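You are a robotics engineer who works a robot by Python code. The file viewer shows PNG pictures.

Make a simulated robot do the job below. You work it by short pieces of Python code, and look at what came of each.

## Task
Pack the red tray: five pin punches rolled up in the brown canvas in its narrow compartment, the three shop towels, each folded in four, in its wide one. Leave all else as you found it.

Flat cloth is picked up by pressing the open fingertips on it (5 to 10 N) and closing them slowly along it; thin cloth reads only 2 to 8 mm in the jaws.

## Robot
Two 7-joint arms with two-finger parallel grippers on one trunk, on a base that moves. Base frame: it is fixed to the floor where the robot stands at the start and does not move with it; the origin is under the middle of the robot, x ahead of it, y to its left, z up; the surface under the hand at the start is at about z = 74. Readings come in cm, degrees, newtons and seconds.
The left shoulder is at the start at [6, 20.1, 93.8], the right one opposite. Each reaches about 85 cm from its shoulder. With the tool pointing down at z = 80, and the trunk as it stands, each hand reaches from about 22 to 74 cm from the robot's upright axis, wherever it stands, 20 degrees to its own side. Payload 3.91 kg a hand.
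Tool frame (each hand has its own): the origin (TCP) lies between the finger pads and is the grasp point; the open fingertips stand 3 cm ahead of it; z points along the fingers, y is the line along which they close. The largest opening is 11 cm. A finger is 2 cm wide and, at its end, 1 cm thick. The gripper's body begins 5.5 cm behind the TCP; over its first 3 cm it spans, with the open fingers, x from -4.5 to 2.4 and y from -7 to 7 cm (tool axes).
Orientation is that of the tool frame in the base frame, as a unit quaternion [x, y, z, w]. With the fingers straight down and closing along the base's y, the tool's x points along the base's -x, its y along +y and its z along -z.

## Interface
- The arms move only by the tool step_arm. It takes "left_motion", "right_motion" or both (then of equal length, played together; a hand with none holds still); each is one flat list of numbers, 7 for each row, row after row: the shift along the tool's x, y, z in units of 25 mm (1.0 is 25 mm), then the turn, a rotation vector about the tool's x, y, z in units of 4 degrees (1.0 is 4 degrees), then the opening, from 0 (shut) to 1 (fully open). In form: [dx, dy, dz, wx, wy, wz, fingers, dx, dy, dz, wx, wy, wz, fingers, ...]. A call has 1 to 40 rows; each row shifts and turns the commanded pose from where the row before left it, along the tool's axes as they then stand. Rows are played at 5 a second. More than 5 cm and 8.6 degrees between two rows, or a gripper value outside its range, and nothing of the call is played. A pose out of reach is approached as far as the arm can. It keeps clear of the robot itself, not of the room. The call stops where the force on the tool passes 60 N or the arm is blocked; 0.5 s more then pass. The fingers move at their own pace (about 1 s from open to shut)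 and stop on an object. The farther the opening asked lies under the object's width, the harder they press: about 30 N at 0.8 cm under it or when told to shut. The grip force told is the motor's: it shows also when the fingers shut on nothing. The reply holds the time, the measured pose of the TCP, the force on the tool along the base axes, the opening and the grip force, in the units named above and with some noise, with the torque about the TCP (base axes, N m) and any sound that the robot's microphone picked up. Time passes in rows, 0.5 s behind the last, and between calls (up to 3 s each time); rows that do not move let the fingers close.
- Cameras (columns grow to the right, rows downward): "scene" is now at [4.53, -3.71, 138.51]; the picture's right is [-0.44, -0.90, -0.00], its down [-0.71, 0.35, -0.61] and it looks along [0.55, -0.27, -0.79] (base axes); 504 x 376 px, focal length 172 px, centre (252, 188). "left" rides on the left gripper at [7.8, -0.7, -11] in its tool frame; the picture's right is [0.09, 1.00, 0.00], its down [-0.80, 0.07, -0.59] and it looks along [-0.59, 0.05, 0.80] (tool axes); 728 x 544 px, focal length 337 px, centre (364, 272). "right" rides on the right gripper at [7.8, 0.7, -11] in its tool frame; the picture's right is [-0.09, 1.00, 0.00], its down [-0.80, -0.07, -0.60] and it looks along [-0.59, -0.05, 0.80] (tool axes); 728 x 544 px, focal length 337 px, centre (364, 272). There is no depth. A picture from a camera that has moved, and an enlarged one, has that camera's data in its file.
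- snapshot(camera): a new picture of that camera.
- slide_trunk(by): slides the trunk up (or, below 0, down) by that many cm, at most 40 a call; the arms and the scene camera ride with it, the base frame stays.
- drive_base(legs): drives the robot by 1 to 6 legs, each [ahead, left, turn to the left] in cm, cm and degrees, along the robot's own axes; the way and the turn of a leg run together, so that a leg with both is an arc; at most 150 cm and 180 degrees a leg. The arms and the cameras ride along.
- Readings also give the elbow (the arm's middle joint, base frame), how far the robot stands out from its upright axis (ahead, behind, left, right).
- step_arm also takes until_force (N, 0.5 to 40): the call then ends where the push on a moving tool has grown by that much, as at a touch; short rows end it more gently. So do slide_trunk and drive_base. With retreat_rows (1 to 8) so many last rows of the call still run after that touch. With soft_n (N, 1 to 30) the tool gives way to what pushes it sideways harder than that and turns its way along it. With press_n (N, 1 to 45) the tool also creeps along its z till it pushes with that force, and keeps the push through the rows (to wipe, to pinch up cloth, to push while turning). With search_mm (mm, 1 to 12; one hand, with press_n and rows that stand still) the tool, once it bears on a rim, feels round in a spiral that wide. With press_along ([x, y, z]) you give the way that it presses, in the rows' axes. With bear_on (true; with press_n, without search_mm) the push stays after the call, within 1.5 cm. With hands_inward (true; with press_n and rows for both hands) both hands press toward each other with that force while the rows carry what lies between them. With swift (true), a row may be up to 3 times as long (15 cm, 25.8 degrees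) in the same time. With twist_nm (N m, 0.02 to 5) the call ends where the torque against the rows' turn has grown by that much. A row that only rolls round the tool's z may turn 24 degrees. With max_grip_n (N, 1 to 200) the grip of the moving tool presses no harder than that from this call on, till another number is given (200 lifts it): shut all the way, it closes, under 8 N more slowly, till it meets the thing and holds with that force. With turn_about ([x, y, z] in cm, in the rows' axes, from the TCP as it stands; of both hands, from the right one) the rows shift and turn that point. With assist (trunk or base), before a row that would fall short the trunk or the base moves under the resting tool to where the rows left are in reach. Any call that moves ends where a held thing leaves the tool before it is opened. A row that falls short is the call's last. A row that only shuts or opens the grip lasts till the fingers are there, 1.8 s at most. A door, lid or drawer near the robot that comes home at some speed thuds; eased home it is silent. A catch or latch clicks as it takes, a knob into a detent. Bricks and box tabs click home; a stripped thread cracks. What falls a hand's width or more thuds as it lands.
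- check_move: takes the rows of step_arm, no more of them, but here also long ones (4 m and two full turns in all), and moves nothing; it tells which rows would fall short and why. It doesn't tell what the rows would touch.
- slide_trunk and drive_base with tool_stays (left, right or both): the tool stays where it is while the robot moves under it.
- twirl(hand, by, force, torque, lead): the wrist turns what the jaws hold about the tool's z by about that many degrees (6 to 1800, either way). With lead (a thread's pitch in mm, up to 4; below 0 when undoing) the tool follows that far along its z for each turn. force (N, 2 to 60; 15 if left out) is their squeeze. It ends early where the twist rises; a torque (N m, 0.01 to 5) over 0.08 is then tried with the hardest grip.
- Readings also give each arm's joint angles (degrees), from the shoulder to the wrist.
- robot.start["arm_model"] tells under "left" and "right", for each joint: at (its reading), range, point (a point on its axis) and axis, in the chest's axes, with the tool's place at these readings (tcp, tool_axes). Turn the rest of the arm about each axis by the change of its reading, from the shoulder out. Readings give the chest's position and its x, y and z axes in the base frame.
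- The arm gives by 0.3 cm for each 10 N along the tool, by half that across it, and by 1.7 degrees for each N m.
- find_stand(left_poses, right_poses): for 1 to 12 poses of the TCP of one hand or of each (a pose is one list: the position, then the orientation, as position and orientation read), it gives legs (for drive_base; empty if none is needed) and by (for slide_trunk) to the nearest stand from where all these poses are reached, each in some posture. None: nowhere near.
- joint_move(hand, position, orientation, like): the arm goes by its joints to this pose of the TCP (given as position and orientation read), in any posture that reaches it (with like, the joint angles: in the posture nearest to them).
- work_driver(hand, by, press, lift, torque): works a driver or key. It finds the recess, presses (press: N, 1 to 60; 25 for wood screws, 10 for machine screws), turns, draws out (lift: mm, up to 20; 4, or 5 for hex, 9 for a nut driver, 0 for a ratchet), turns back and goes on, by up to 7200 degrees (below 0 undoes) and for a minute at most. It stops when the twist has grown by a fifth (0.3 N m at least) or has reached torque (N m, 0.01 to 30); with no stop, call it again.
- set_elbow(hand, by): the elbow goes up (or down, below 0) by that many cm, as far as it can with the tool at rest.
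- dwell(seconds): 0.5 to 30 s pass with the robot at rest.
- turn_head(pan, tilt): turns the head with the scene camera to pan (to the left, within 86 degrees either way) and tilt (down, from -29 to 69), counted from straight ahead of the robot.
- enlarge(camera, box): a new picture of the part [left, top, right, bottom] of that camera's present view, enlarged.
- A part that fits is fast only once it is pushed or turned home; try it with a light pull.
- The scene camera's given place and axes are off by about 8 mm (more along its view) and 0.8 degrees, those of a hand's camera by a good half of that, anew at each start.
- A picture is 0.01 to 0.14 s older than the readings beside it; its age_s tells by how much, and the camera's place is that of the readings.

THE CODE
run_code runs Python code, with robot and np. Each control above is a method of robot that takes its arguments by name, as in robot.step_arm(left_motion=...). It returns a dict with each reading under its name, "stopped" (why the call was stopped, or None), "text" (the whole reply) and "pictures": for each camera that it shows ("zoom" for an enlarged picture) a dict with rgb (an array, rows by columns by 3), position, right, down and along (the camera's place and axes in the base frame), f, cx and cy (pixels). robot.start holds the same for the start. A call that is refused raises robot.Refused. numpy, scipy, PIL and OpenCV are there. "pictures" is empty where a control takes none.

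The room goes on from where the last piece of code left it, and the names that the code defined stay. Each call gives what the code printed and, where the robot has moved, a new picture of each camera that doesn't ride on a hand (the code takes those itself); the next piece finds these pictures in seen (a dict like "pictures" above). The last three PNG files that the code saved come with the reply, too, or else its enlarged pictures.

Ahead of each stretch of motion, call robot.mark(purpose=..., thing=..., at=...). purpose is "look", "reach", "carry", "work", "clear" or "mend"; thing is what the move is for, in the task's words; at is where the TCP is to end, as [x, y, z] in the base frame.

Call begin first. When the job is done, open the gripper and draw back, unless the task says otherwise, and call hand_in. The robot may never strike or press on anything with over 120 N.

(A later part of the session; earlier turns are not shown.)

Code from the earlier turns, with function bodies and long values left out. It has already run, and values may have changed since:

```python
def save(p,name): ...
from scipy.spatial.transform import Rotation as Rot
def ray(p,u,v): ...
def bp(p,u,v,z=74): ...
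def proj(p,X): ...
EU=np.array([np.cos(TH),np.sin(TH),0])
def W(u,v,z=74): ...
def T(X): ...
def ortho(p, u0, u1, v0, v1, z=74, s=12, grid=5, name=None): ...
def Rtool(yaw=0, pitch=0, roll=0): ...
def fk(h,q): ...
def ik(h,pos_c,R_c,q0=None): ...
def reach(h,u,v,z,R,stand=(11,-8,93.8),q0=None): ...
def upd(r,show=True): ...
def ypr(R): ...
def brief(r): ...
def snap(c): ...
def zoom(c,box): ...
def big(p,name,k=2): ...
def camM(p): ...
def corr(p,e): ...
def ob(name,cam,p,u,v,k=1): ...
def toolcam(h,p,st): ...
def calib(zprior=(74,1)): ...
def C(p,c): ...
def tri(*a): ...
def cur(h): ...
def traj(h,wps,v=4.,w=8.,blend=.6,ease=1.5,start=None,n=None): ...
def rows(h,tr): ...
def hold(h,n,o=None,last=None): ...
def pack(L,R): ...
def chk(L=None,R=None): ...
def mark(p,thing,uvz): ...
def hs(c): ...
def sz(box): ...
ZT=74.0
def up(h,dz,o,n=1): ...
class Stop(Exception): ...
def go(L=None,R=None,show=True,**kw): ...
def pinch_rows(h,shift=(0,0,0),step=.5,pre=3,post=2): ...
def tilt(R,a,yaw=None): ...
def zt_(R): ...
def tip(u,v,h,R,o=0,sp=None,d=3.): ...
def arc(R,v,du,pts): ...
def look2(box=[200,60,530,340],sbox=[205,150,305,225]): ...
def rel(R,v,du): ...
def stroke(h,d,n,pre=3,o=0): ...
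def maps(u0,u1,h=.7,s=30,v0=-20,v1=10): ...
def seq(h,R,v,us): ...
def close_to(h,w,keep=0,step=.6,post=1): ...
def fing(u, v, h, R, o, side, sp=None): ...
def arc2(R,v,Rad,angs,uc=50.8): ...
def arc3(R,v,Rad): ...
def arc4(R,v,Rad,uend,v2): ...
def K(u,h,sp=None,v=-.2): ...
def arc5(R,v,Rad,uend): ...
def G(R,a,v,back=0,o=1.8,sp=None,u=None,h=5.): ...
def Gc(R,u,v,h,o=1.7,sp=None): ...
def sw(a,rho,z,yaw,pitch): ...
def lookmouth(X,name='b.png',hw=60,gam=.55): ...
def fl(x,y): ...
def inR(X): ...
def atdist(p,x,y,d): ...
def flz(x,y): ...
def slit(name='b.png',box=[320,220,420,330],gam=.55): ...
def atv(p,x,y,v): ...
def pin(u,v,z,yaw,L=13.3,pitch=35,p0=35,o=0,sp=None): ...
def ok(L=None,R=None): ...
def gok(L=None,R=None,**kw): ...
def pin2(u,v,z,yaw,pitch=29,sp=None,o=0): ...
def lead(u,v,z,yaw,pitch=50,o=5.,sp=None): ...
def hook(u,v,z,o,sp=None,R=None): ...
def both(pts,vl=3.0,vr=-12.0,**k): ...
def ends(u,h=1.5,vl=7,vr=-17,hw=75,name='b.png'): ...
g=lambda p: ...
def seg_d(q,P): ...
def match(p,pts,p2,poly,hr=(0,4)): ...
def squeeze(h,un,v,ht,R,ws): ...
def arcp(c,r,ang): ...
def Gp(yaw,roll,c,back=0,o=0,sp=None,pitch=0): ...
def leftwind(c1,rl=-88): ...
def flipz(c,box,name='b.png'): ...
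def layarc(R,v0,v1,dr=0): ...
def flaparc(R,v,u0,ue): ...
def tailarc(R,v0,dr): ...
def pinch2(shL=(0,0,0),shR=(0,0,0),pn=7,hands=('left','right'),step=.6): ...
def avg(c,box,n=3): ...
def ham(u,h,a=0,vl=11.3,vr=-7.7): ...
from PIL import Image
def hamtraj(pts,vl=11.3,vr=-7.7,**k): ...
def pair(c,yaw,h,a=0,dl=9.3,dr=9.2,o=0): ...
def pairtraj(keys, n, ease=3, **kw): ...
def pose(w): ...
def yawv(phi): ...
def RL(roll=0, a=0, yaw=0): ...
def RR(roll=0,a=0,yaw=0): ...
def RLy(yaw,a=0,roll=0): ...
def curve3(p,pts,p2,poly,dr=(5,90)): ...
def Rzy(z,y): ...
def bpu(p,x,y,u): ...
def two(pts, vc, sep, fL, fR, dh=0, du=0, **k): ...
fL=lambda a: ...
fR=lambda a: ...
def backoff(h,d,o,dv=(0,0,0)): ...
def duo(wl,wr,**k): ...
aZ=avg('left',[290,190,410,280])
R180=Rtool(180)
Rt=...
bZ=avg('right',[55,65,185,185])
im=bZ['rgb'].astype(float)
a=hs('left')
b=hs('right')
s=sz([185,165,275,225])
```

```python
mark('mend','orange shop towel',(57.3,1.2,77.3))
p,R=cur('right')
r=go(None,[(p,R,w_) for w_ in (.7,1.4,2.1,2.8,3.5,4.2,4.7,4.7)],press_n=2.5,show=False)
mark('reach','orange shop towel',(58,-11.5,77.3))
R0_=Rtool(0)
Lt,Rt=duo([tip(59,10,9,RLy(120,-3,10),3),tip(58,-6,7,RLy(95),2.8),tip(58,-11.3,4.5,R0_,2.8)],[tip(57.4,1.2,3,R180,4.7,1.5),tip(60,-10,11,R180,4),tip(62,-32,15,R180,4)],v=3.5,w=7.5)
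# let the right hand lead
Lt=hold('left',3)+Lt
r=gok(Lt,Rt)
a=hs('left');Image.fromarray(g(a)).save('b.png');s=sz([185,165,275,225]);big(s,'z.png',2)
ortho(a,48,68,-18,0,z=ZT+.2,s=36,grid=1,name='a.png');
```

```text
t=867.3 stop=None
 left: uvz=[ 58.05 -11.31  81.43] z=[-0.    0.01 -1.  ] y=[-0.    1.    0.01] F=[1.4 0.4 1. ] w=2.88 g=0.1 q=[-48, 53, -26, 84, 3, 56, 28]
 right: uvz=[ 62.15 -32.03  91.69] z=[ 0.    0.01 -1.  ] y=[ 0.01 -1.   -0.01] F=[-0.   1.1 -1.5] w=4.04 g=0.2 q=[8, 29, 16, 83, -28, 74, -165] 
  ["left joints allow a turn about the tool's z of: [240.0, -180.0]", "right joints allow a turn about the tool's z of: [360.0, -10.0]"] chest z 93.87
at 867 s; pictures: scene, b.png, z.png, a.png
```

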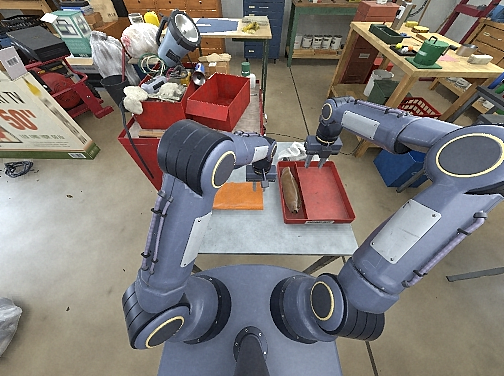

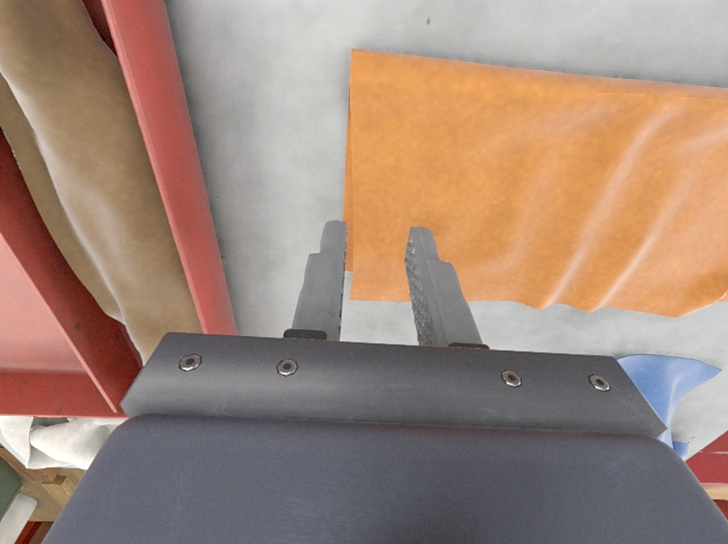

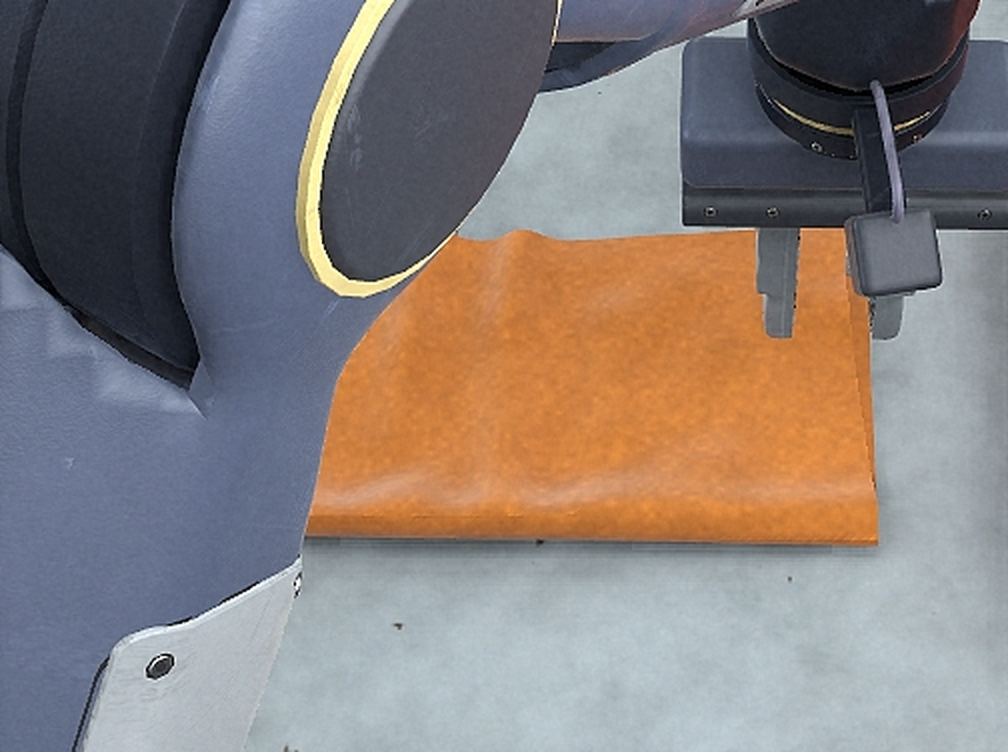

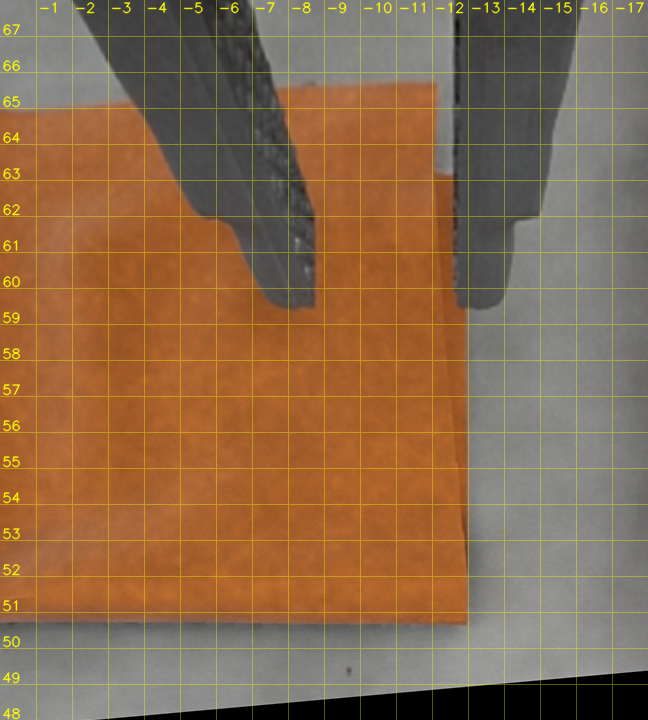

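```python
mark('work','orange shop towel',(53.8,-4.3,77.2))
r=gok(traj('left',[tip(55.6,-4.5,2.5,R0_,9),tip(55.6,-4.5,0.35,R0_,9,1)],v=2.5),None,show=False)
r=gok(traj('left',[tip(53.8,-4.3,0.3,R0_,9)],v=.4,ease=1),None,press_n=2.2,show=False)
mark('reach','orange shop towel',(57.5,-11.5,77.3))
r=gok(traj('left',[tip(53.9,-4.4,2.8,R0_,9,1.5),tip(57.5,-11.3,3.8,R0_,3)],v=2.5),None)
a=hs('left');Image.fromarray(g(a)).save('b.png')
ortho(a,48,68,-16,14,z=ZT+.2,s=30,grid=1,name='a.png');
```

```text
t=872.6 stop=None
 left: uvz=[ 57.49 -11.38  80.74] z=[-0.    0.01 -1.  ] y=[-0.    1.    0.01] F=[1.1 0.3 0.2] w=3.04 g=0.1 q=[-48, 53, -25, 86, 3, 54, 28]
 right: uvz=[ 62.09 -32.08  91.7 ] z=[ 0.    0.01 -1.  ] y=[ 0.01 -1.   -0.01] F=[ 0.2  0.6 -1.4] w=4.04 g=0.2 q=[8, 29, 16, 83, -28, 74, -165] 
  ["left joints allow a turn about the tool's z of: [240.0, -180.0]"] chest z 93.87
at 873 s; pictures: scene, b.png, a.png
```

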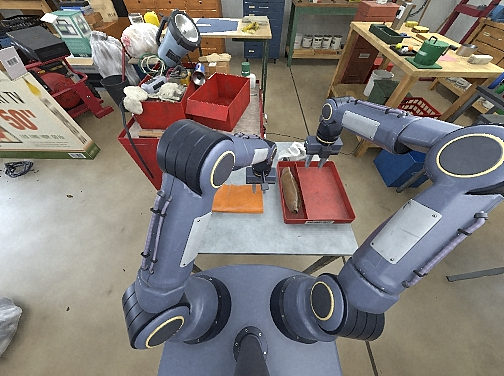

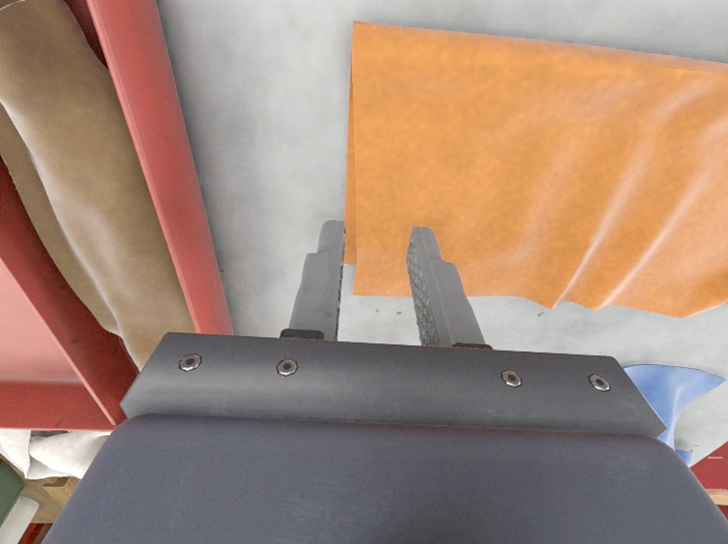

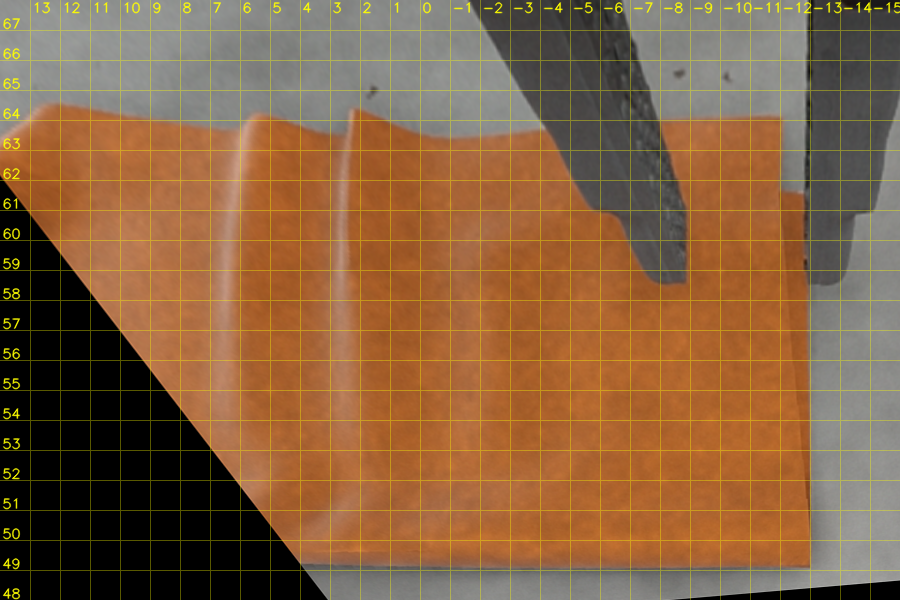

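```python
def leanv(R,deg): return Rot.from_rotvec(EU*np.radians(deg))*R   # deg>0: fingers point left (+v), hand leans right
Re=leanv(R0_,1.5);print(zt_(Re))
r=gok(traj('left',[tip(56.7,-10.85,1.5,Re,3.1),tip(56.7,-10.85,0.35,Re,3.1,.7)],v=1.5),None,until_force=6,show=False)
aZ0=avg('left',[290,130,490,280])
mark('work','orange shop towel',(56.7,-10.3,77.4))
r=pinch2((0,.6,0),pn=7,hands=('left',),step=.5)
a=hs('left');aZ=avg('left',[290,130,490,280]);Image.fromarray(np.hstack([g(aZ0),g(aZ)])).save('b.png');s=sz([225,170,285,220]);big(s,'z.png',2);Image.fromarray(g(a)).save('a.png')
```

```text
[ 2.95477881e-18  2.61769483e-02 -9.99657325e-01]
{'left': (0.24, 30.0, array([ 56.75, -10.22,  77.31]))}
at 879 s; pictures: scene, b.png, z.png, a.png
```

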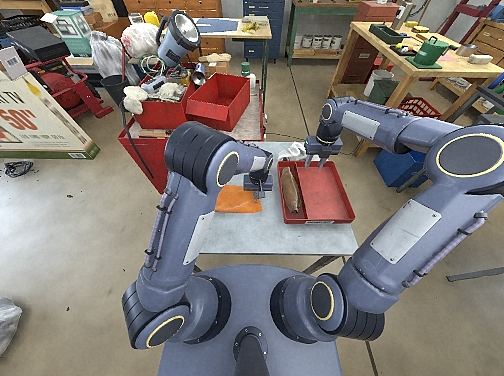

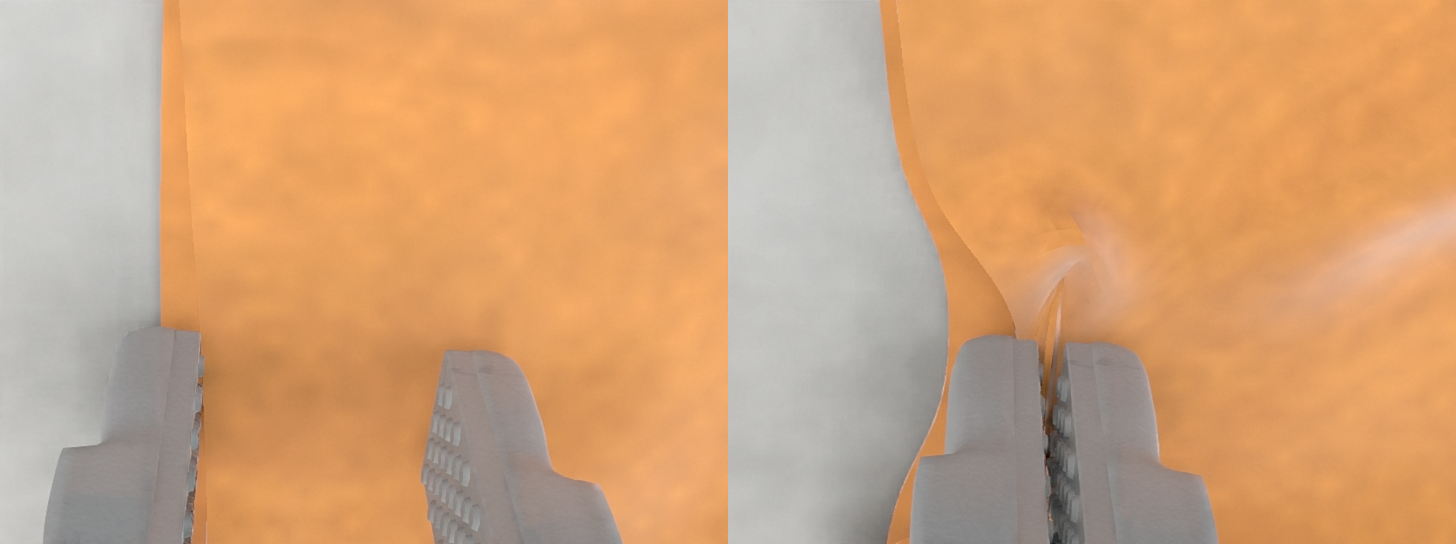

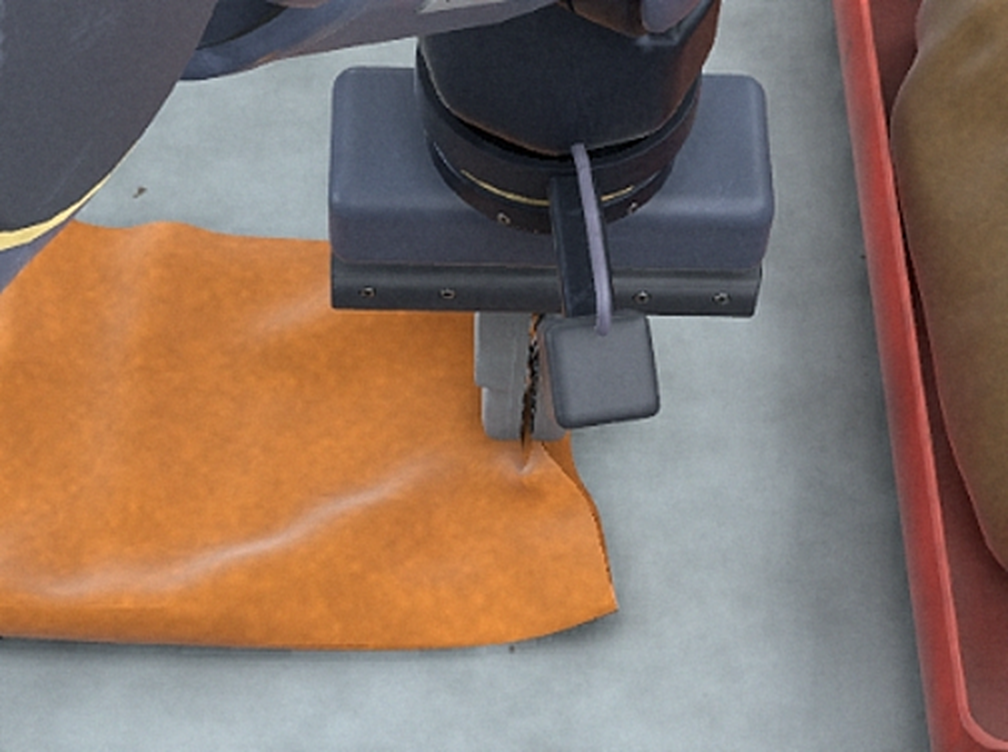

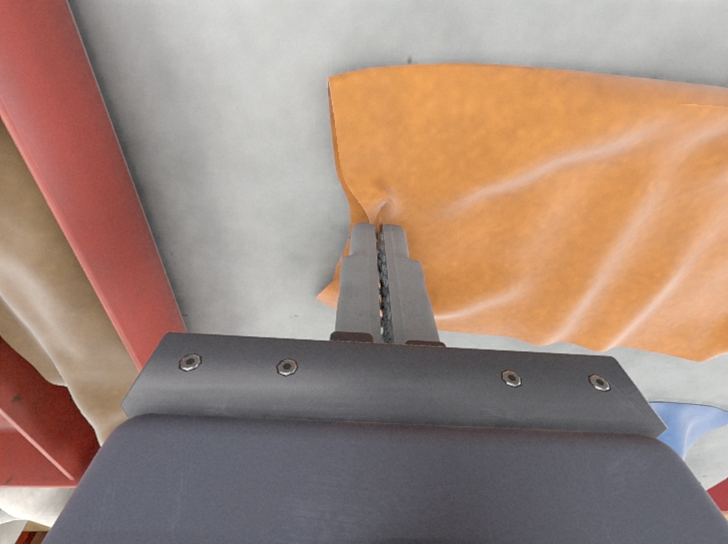

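```python
mark('work','orange shop towel',(56.7,14,78.5))
r=gok(traj('left',[tip(56.7,-9.7,2.2,R0_,0),tip(56.7,-8,5.2,leanv(R0_,-6),0)],v=1.3),None)
a=hs('left');b=hs('right');Image.fromarray(np.hstack([g(a),g(b)])).save('b.png');s=sz([215,165,285,220]);big(s,'z.png',2)
```

```text
t=880.8 stop=None
 left: uvz=[56.68 -7.68 82.17] z=[-0.   -0.1  -0.99] y=[-0.    0.99 -0.1 ] F=[1.1 0.7 0.2] w=0.24 g=29.5 q=[-42, 45, -23, 94, 4, 50, 22]
 right: uvz=[ 62.09 -32.06  91.71] z=[ 0.    0.01 -1.  ] y=[ 0.01 -1.   -0.01] F=[ 0.2  0.6 -1.3] w=4.04 g=0.0 q=[8, 29, 16, 83, -28, 74, -165] 
  ["left joints allow a turn about the tool's z of: [240.0, -190.0]"] chest z 93.87
at 881 s; pictures: scene, b.png, z.png
```

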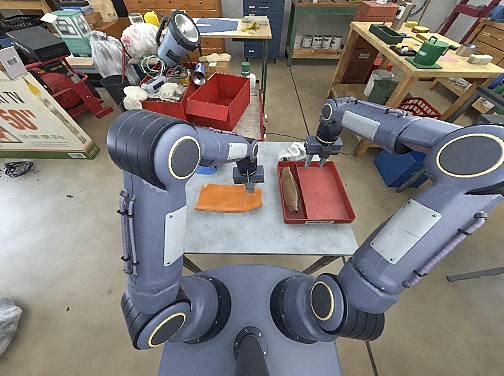

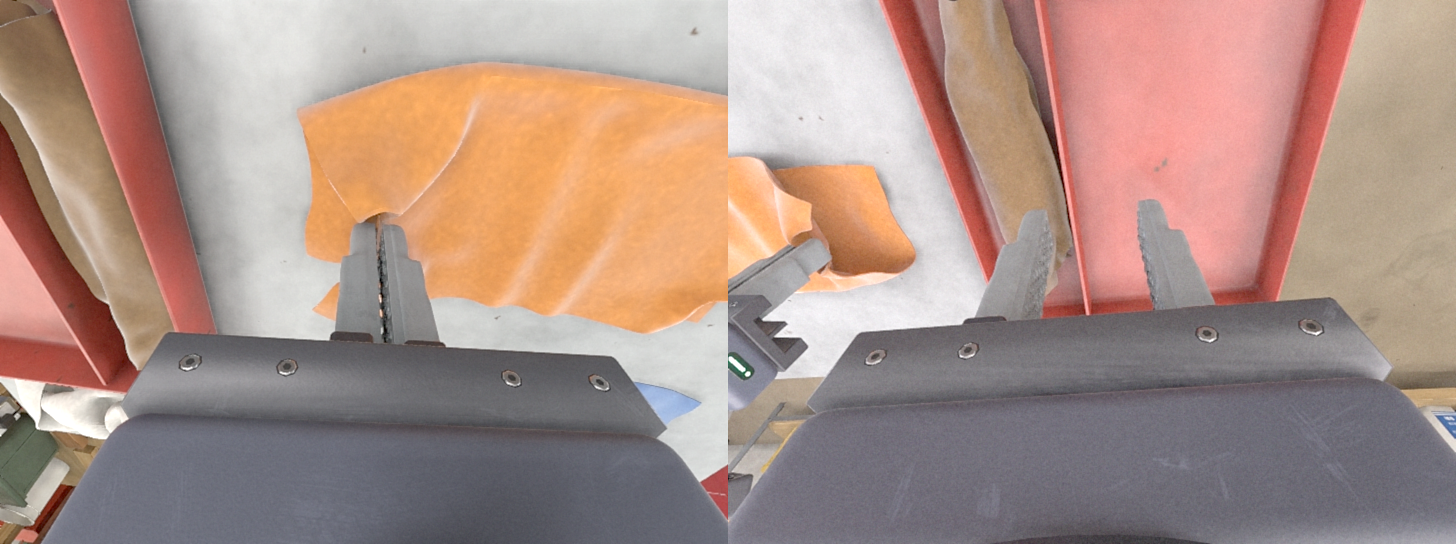

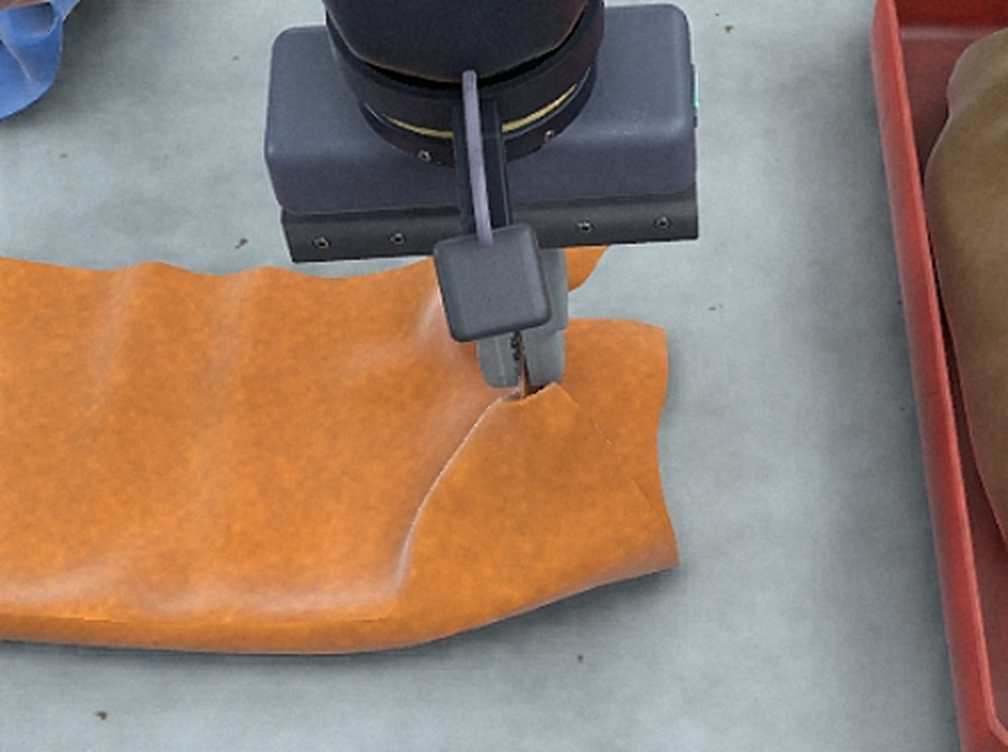

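```python
mark('mend','orange shop towel',(56.7,-11.3,77.3))
r=gok(traj('left',[tip(56.6,-9.7,2.4,R0_,0),tip(56.5,-10.1,0.45,R0_,0,.9)],v=1.5),None,show=False)
p,R=cur('left')
r=go([(p+[0,-w_/2,0],R,w_) for w_ in (.8,1.6,2.4,3.0,3.0)],None,press_n=2,show=False)
mark('work','orange shop towel',(56.5,27.3,77.3))
Rd=Rtool(90)
r=gok(traj('left',[tip(56.5,-11.6,2.8,R0_,3,1.5),tip(56.5,-3,5,Rtool(30),6),tip(56.8,9,4,Rtool(90),8.5)],v=3,w=8),None)
a=hs('left');b=hs('right');Image.fromarray(np.hstack([g(a),g(b)])).save('b.png');s=sz([145,150,285,255]);big(s,'z.png',2)
ortho(s,44,70,-16,34,z=ZT+.2,s=20,grid=2,name='a.png');
```

```text
t=888.1 stop=None
 left: uvz=[56.8  8.9 81.1] z=[ 0.  0. -1.] y=[-1.  0.  0.] F=[1.  0.3 0.3] w=8.56 g=0.1 q=[-45, 44, -52, 102, 18, 48, 80]
 right: uvz=[ 62.08 -32.04  91.71] z=[ 0.    0.01 -1.  ] y=[ 0.01 -1.   -0.01] F=[ 0.4  0.7 -1.4] w=4.04 g=0.1 q=[8, 29, 16, 83, -28, 74, -165] 
  ["left joints allow a turn about the tool's z of: [300.0, -130.0]"] chest z 93.87
at 888 s; pictures: scene, b.png, z.png, a.png
```

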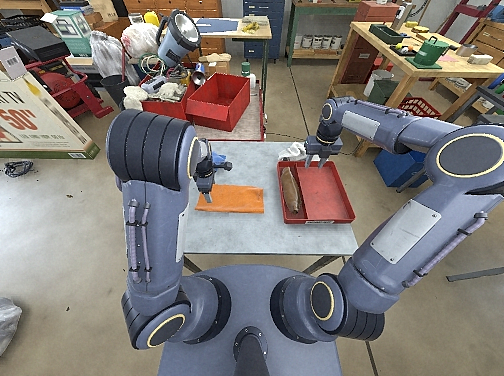

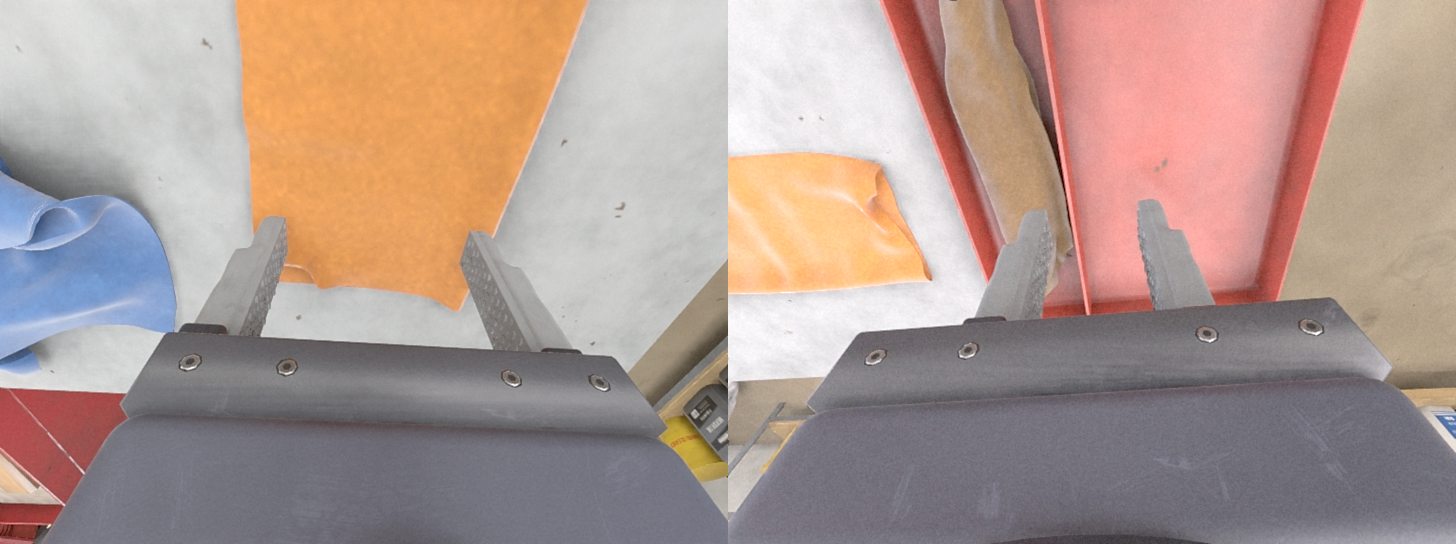

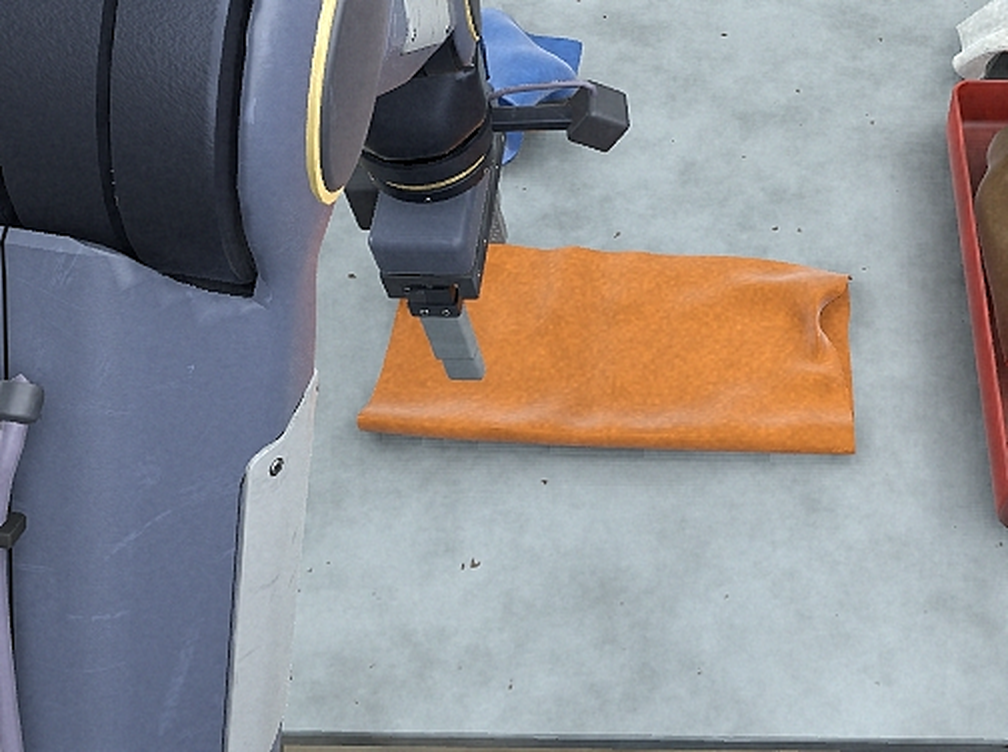

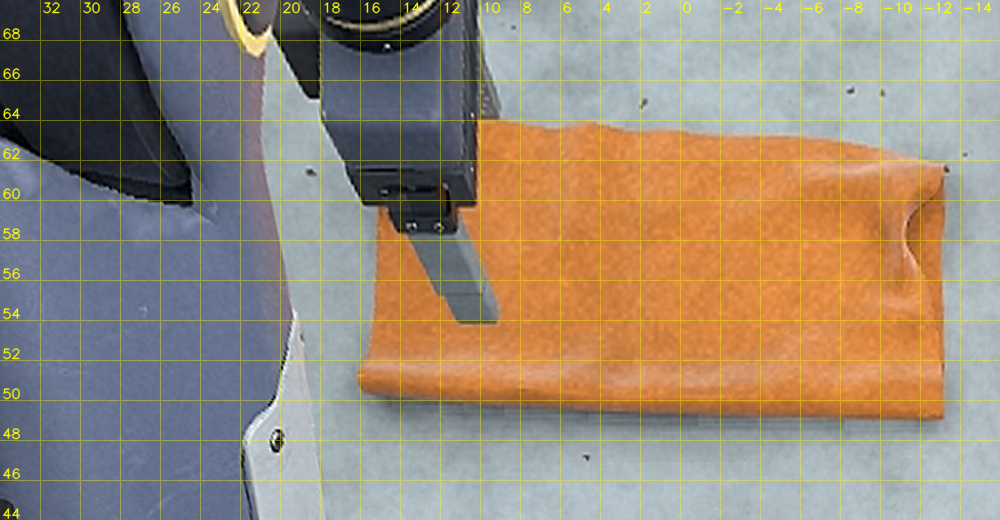

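```python
Rd=Rtool(90)
r=gok(traj('left',[tip(57.2,9,0.3,Rd,6.5)],v=1.5),None,show=False)
r=gok(traj('left',[tip(56.7,26.3,0.25,Rd,6.5)],v=1.8,ease=2),None,press_n=3,show=False)
mark('reach','orange shop towel',(57,33.3,74.2))
r=gok(traj('left',[tip(56.7,26.4,2.5,Rd,6.5,1.5),tip(56.7,31,6,leanv(Rtool(90),-22),5)],v=2.5),None)
a=hs('left');Image.fromarray(g(a)).save('b.png');s=sz([125,150,265,255]);big(s,'z.png',2)
ortho(a,44,70,14,40,z=ZT+.1,s=30,grid=2,name='a.png');
```

```text
t=894.6 stop=None
 left: uvz=[56.69 32.25 82.65] z=[-0.   -0.38 -0.93] y=[-1. -0.  0.] F=[1.2 0.8 0.5] w=5.12 g=0.0 q=[4, 36, -41, 82, 26, 72, 42]
 right: uvz=[ 62.09 -31.98  91.74] z=[ 0.    0.01 -1.  ] y=[ 0.01 -1.   -0.01] F=[ 0.4  0.9 -1.2] w=4.04 g=0.1 q=[8, 29, 16, 83, -28, 74, -165] 
  ["left joints allow a turn about the tool's z of: [270.0, -150.0]"] chest z 93.87
at 895 s; pictures: scene, b.png, z.png, a.png
```

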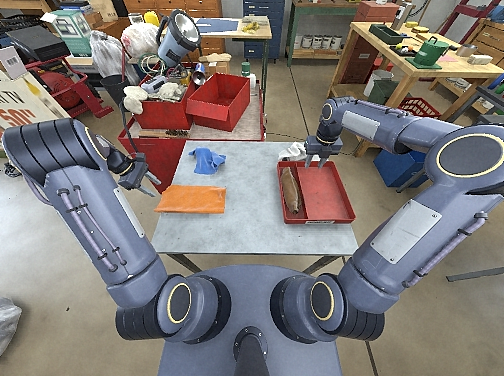

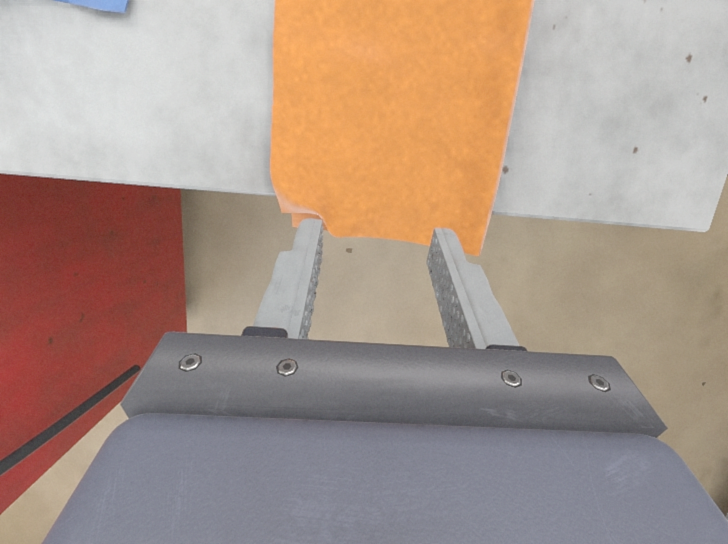

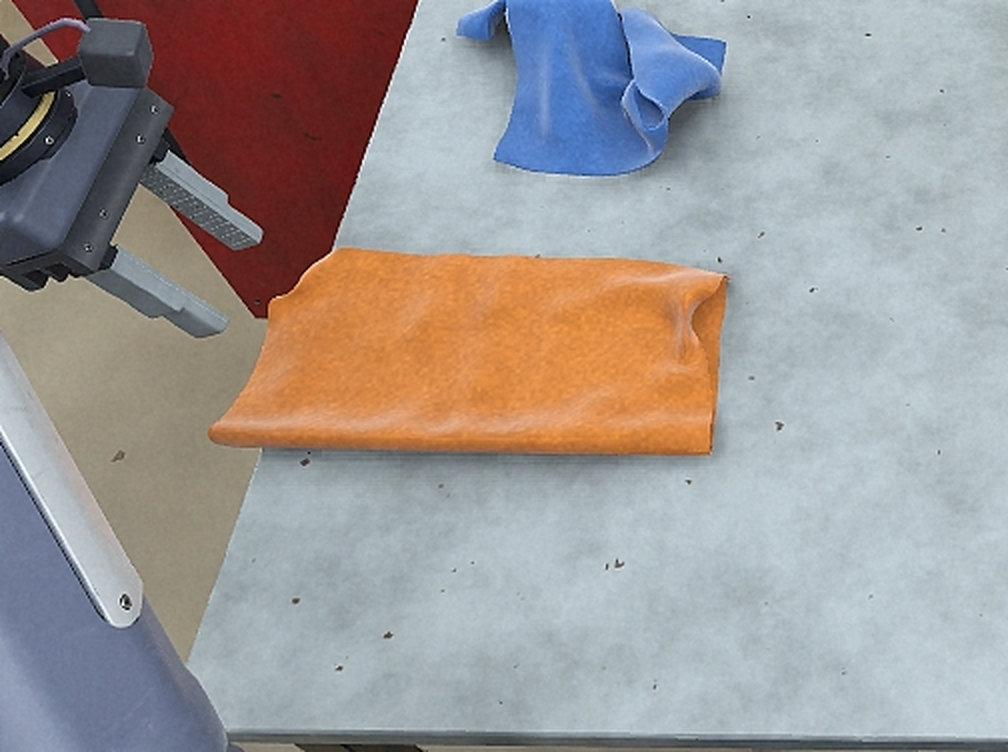

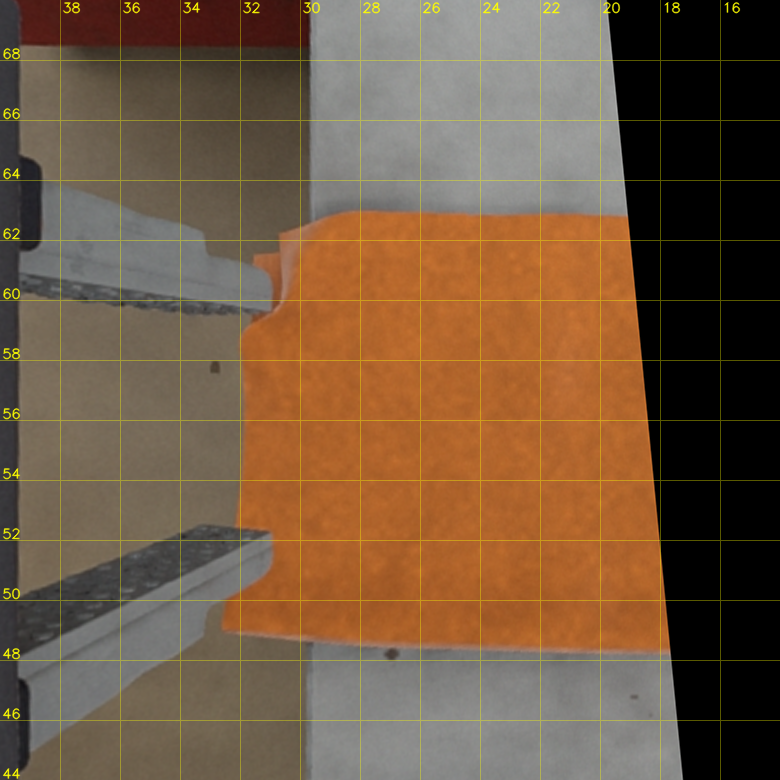

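```python
def Rside(el=15,sk=0):
    # left hand pointing to -v, el degrees below level, camera toward robot; sk: skew toward +u
    return leanv(Rtool(0,sk,0),-(90-el))
for el in (5,15,25):
    for sk in (0,15,25):
        print(el,sk,zt_(Rside(el,sk)).round(2),ok(traj('left',[tip(56,36,3,Rside(45,sk),4.5),tip(56,35,0,Rside(el,sk),4.5),tip(56,30.2,-.5,Rside(el,sk),4.5)],v=2.5),None))
```

```text
5 0 [ 0.   -1.   -0.09] True
5 15 [ 0.26 -0.96 -0.08] True
5 25 [ 0.42 -0.9  -0.08] True
15 0 [-0.   -0.97 -0.26] True
15 15 [ 0.26 -0.93 -0.25] True
15 25 [ 0.42 -0.88 -0.23] True
25 0 [ 0.   -0.91 -0.42] True
25 15 [ 0.26 -0.88 -0.41] True
25 25 [ 0.42 -0.82 -0.38] True
at 895 s; pictures: scene
```

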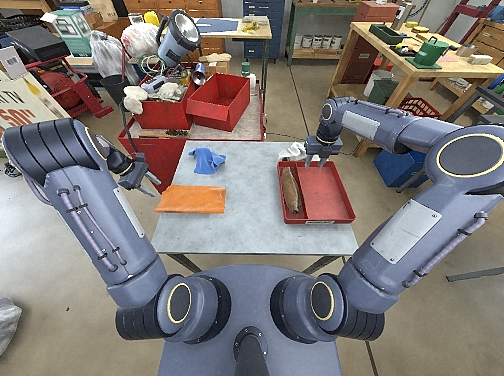

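```python
Rs=Rside(10)
r=gok(traj('left',[tip(56.3,35.5,3.5,Rside(45),4.5),tip(56,34,-.4,Rs,4.5)],v=2.5,w=8),None)
a=hs('left');aZ=avg('left',[230,60,530,400]);Image.fromarray(np.hstack([g(a),g(aZ)])).save('b.png');s=sz([135,170,205,222]);big(s,'z.png',2)
```

```text
t=898.6 stop=None
 left: uvz=[56.   36.93 74.09] z=[-0.   -0.98 -0.17] y=[ 0.    0.17 -0.98] F=[1.1 0.4 0.5] w=4.52 g=0.0 q=[54, 73, 13, 37, 28, 116, -44]
 right: uvz=[ 62.1  -31.93  91.73] z=[ 0.    0.01 -1.  ] y=[ 0.01 -1.   -0.01] F=[ 0.3  0.7 -1.5] w=4.04 g=0.1 q=[8, 29, 16, 83, -28, 73, -165] 
  ["left joints allow a turn about the tool's z of: [140.0, -210.0]"] chest z 94.09
at 899 s; pictures: scene, b.png, z.png
```

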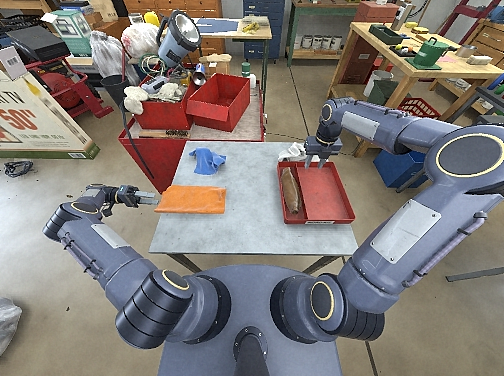

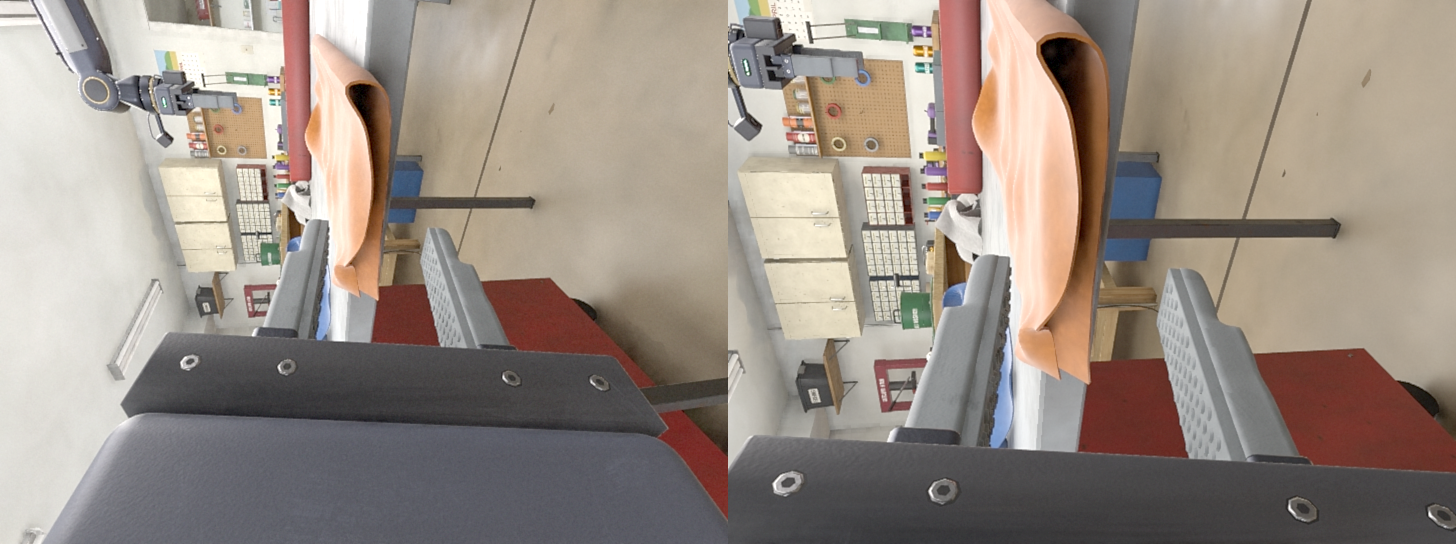

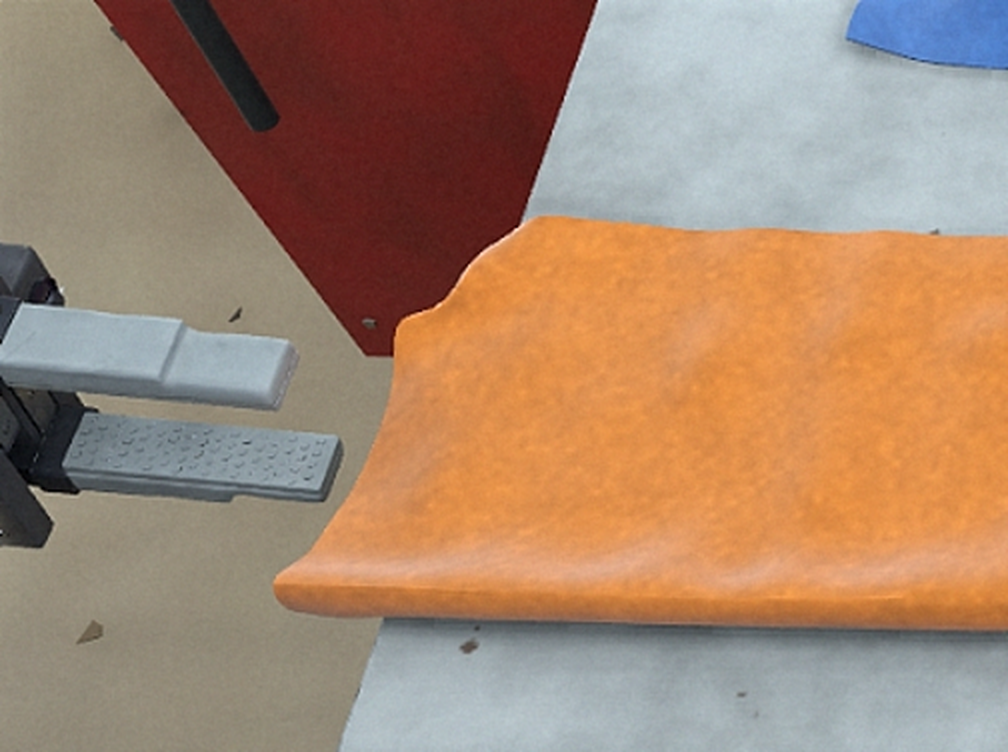

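```python
r=gok(traj('left',[tip(56.3,29.98,-.35,Rs,4.2)],v=1.3),None,until_force=4,show=False);print(r['stopped'])
aZ0=avg('left',[270,120,510,320])
p,R=cur('left')
r=go([(p+[0,0,.15],R,2.2),(p+[0,0,.3],R,0)],None,show=False);r=go(hold('left',2,0),None)
aZ=avg('left',[270,120,510,320]);Image.fromarray(np.hstack([g(aZ0),g(aZ)])).save('b.png');s=sz([135,165,235,240]);big(s,'z.png',2)
ortho(s,44,70,-2,36,z=ZT+.3,s=24,grid=2,name='a.png');
```

```text
None
t=902.3 stop=None
 left: uvz=[56.33 32.94 74.64] z=[ 0.   -0.99 -0.17] y=[ 0.    0.17 -0.99] F=[ 1.  -0.   4.9] w=0.28 g=30.1 q=[53, 68, 14, 50, 29, 107, -46]
 right: uvz=[ 62.09 -31.95  91.74] z=[ 0.    0.01 -1.  ] y=[ 0.01 -1.   -0.01] F=[ 0.5  0.6 -1.5] w=4.04 g=0.2 q=[8, 29, 16, 83, -28, 73, -165] 
  ["left joints allow a turn about the tool's z of: [160.0, -220.0]"] chest z 94.08
at 902 s; pictures: scene, b.png, z.png, a.png
```

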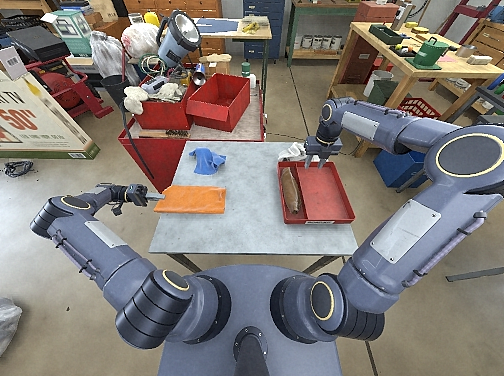

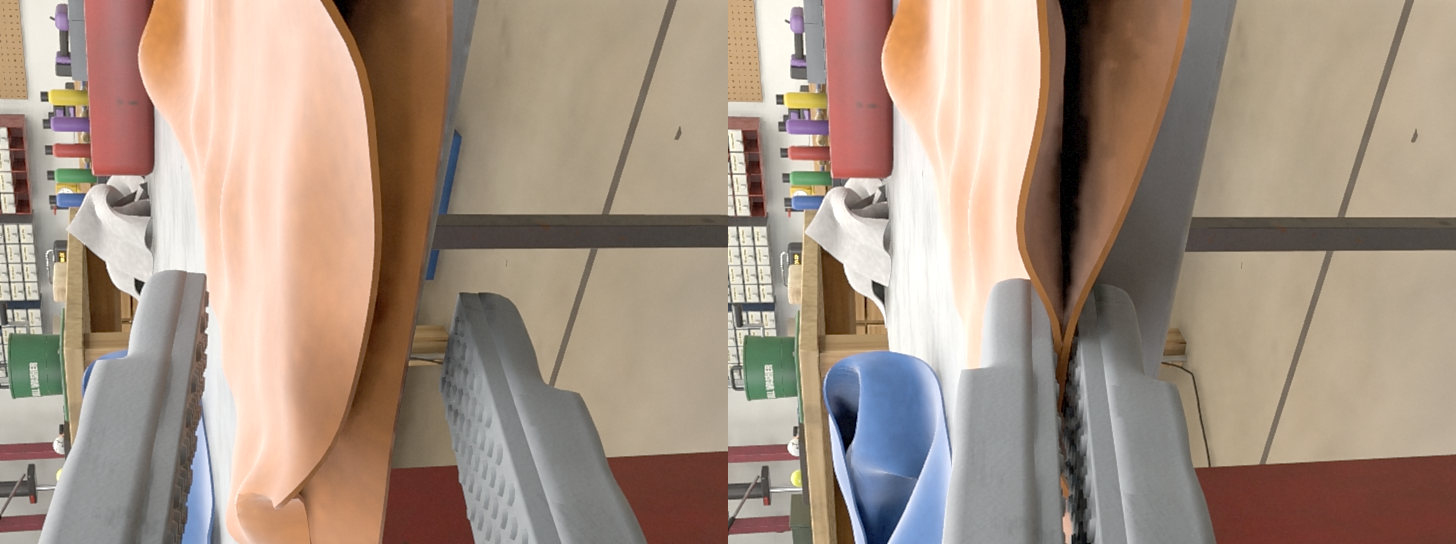

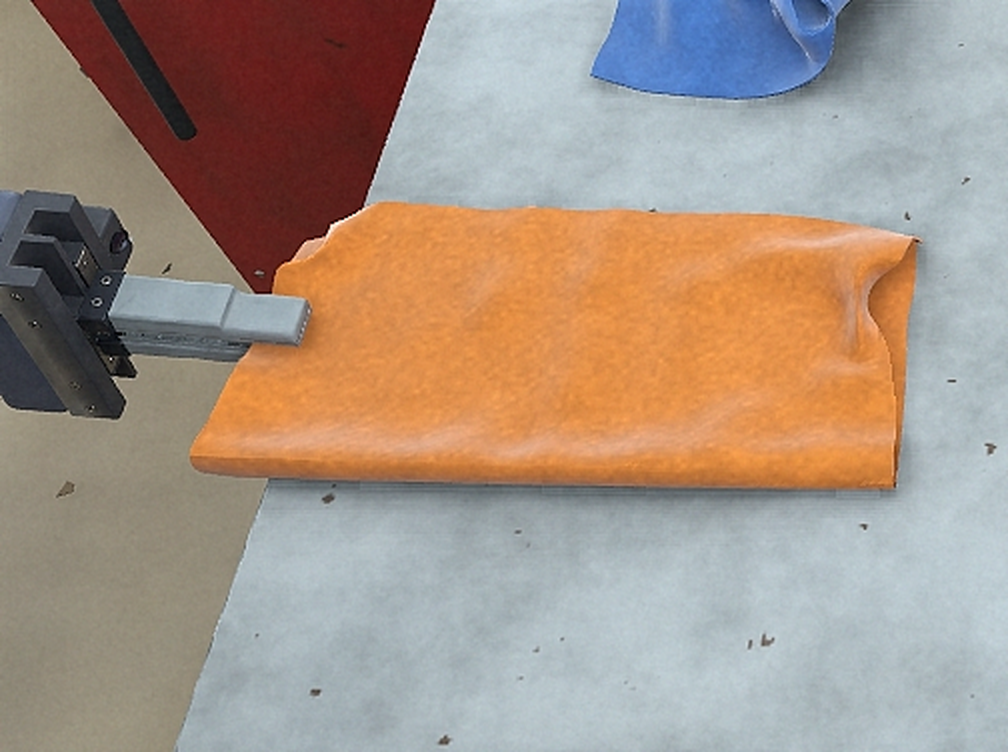

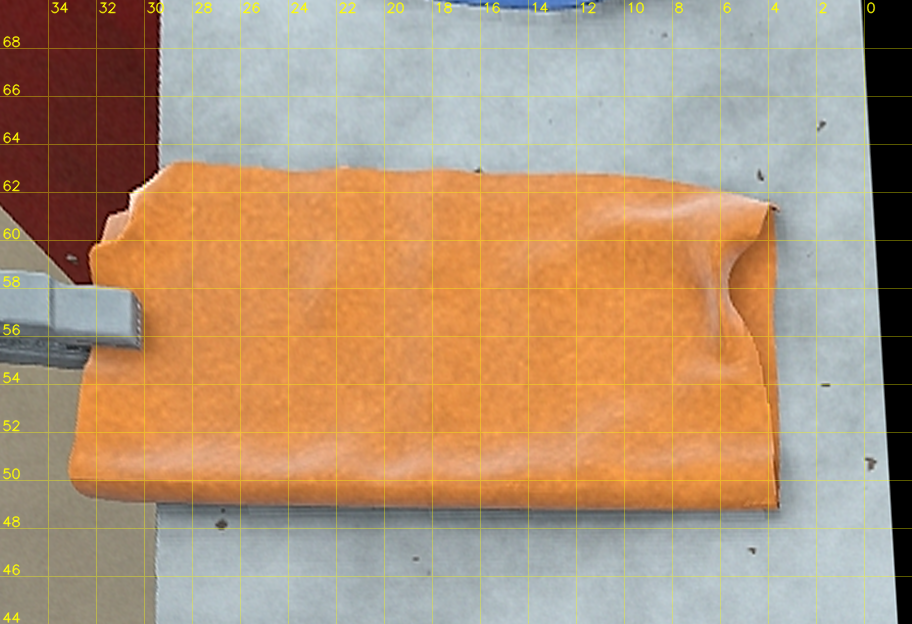

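```python
def chk(h,wps,**k):
    t=traj(h,wps,**k)
    if len(t)>40: t=traj(h,wps,n=40)
    txt=robot.check_move(**{h+'_motion':rows(h,t)})['text'];return 'ok' if 'every row is in reach' in txt else txt[:260]
for v_ in (5,10,14,17):
    print(v_,chk('right',[tip(56,v_-8,8,R180,4),tip(56,v_,.2,R180,4)]))
for u_ in (52.5,67.5):
    print(u_,chk('left',[tip(56,20,20,leanv(R0_,-50),0),tip(u_,-31,30,leanv(R0_,-30),0),tip(u_,-47,12,leanv(R0_,-45),0),tip(u_,-33,2,leanv(R0_,-35),0)],v=5))
```

```text
5 ok
10 ok
14 ok
17 ok
52.5 left hand would fall short: row 17, 18, 19 (row 17: the arm would meet the other arm; short by 2.2 cm and 0.0 degrees; another posture of the arm reaches the last pose; with assist the robot looks for a place from which the rows are in reach)
67.5 left hand would fall short: row 17, 18, 19, 20, 21, 22 (row 17: the arm would meet the other arm; short by 3.2 cm and 0.0 degrees; another posture of the arm reaches the last pose; with assist the robot looks for a place from which the rows are in reach)
at 902 s; pictures: scene
```

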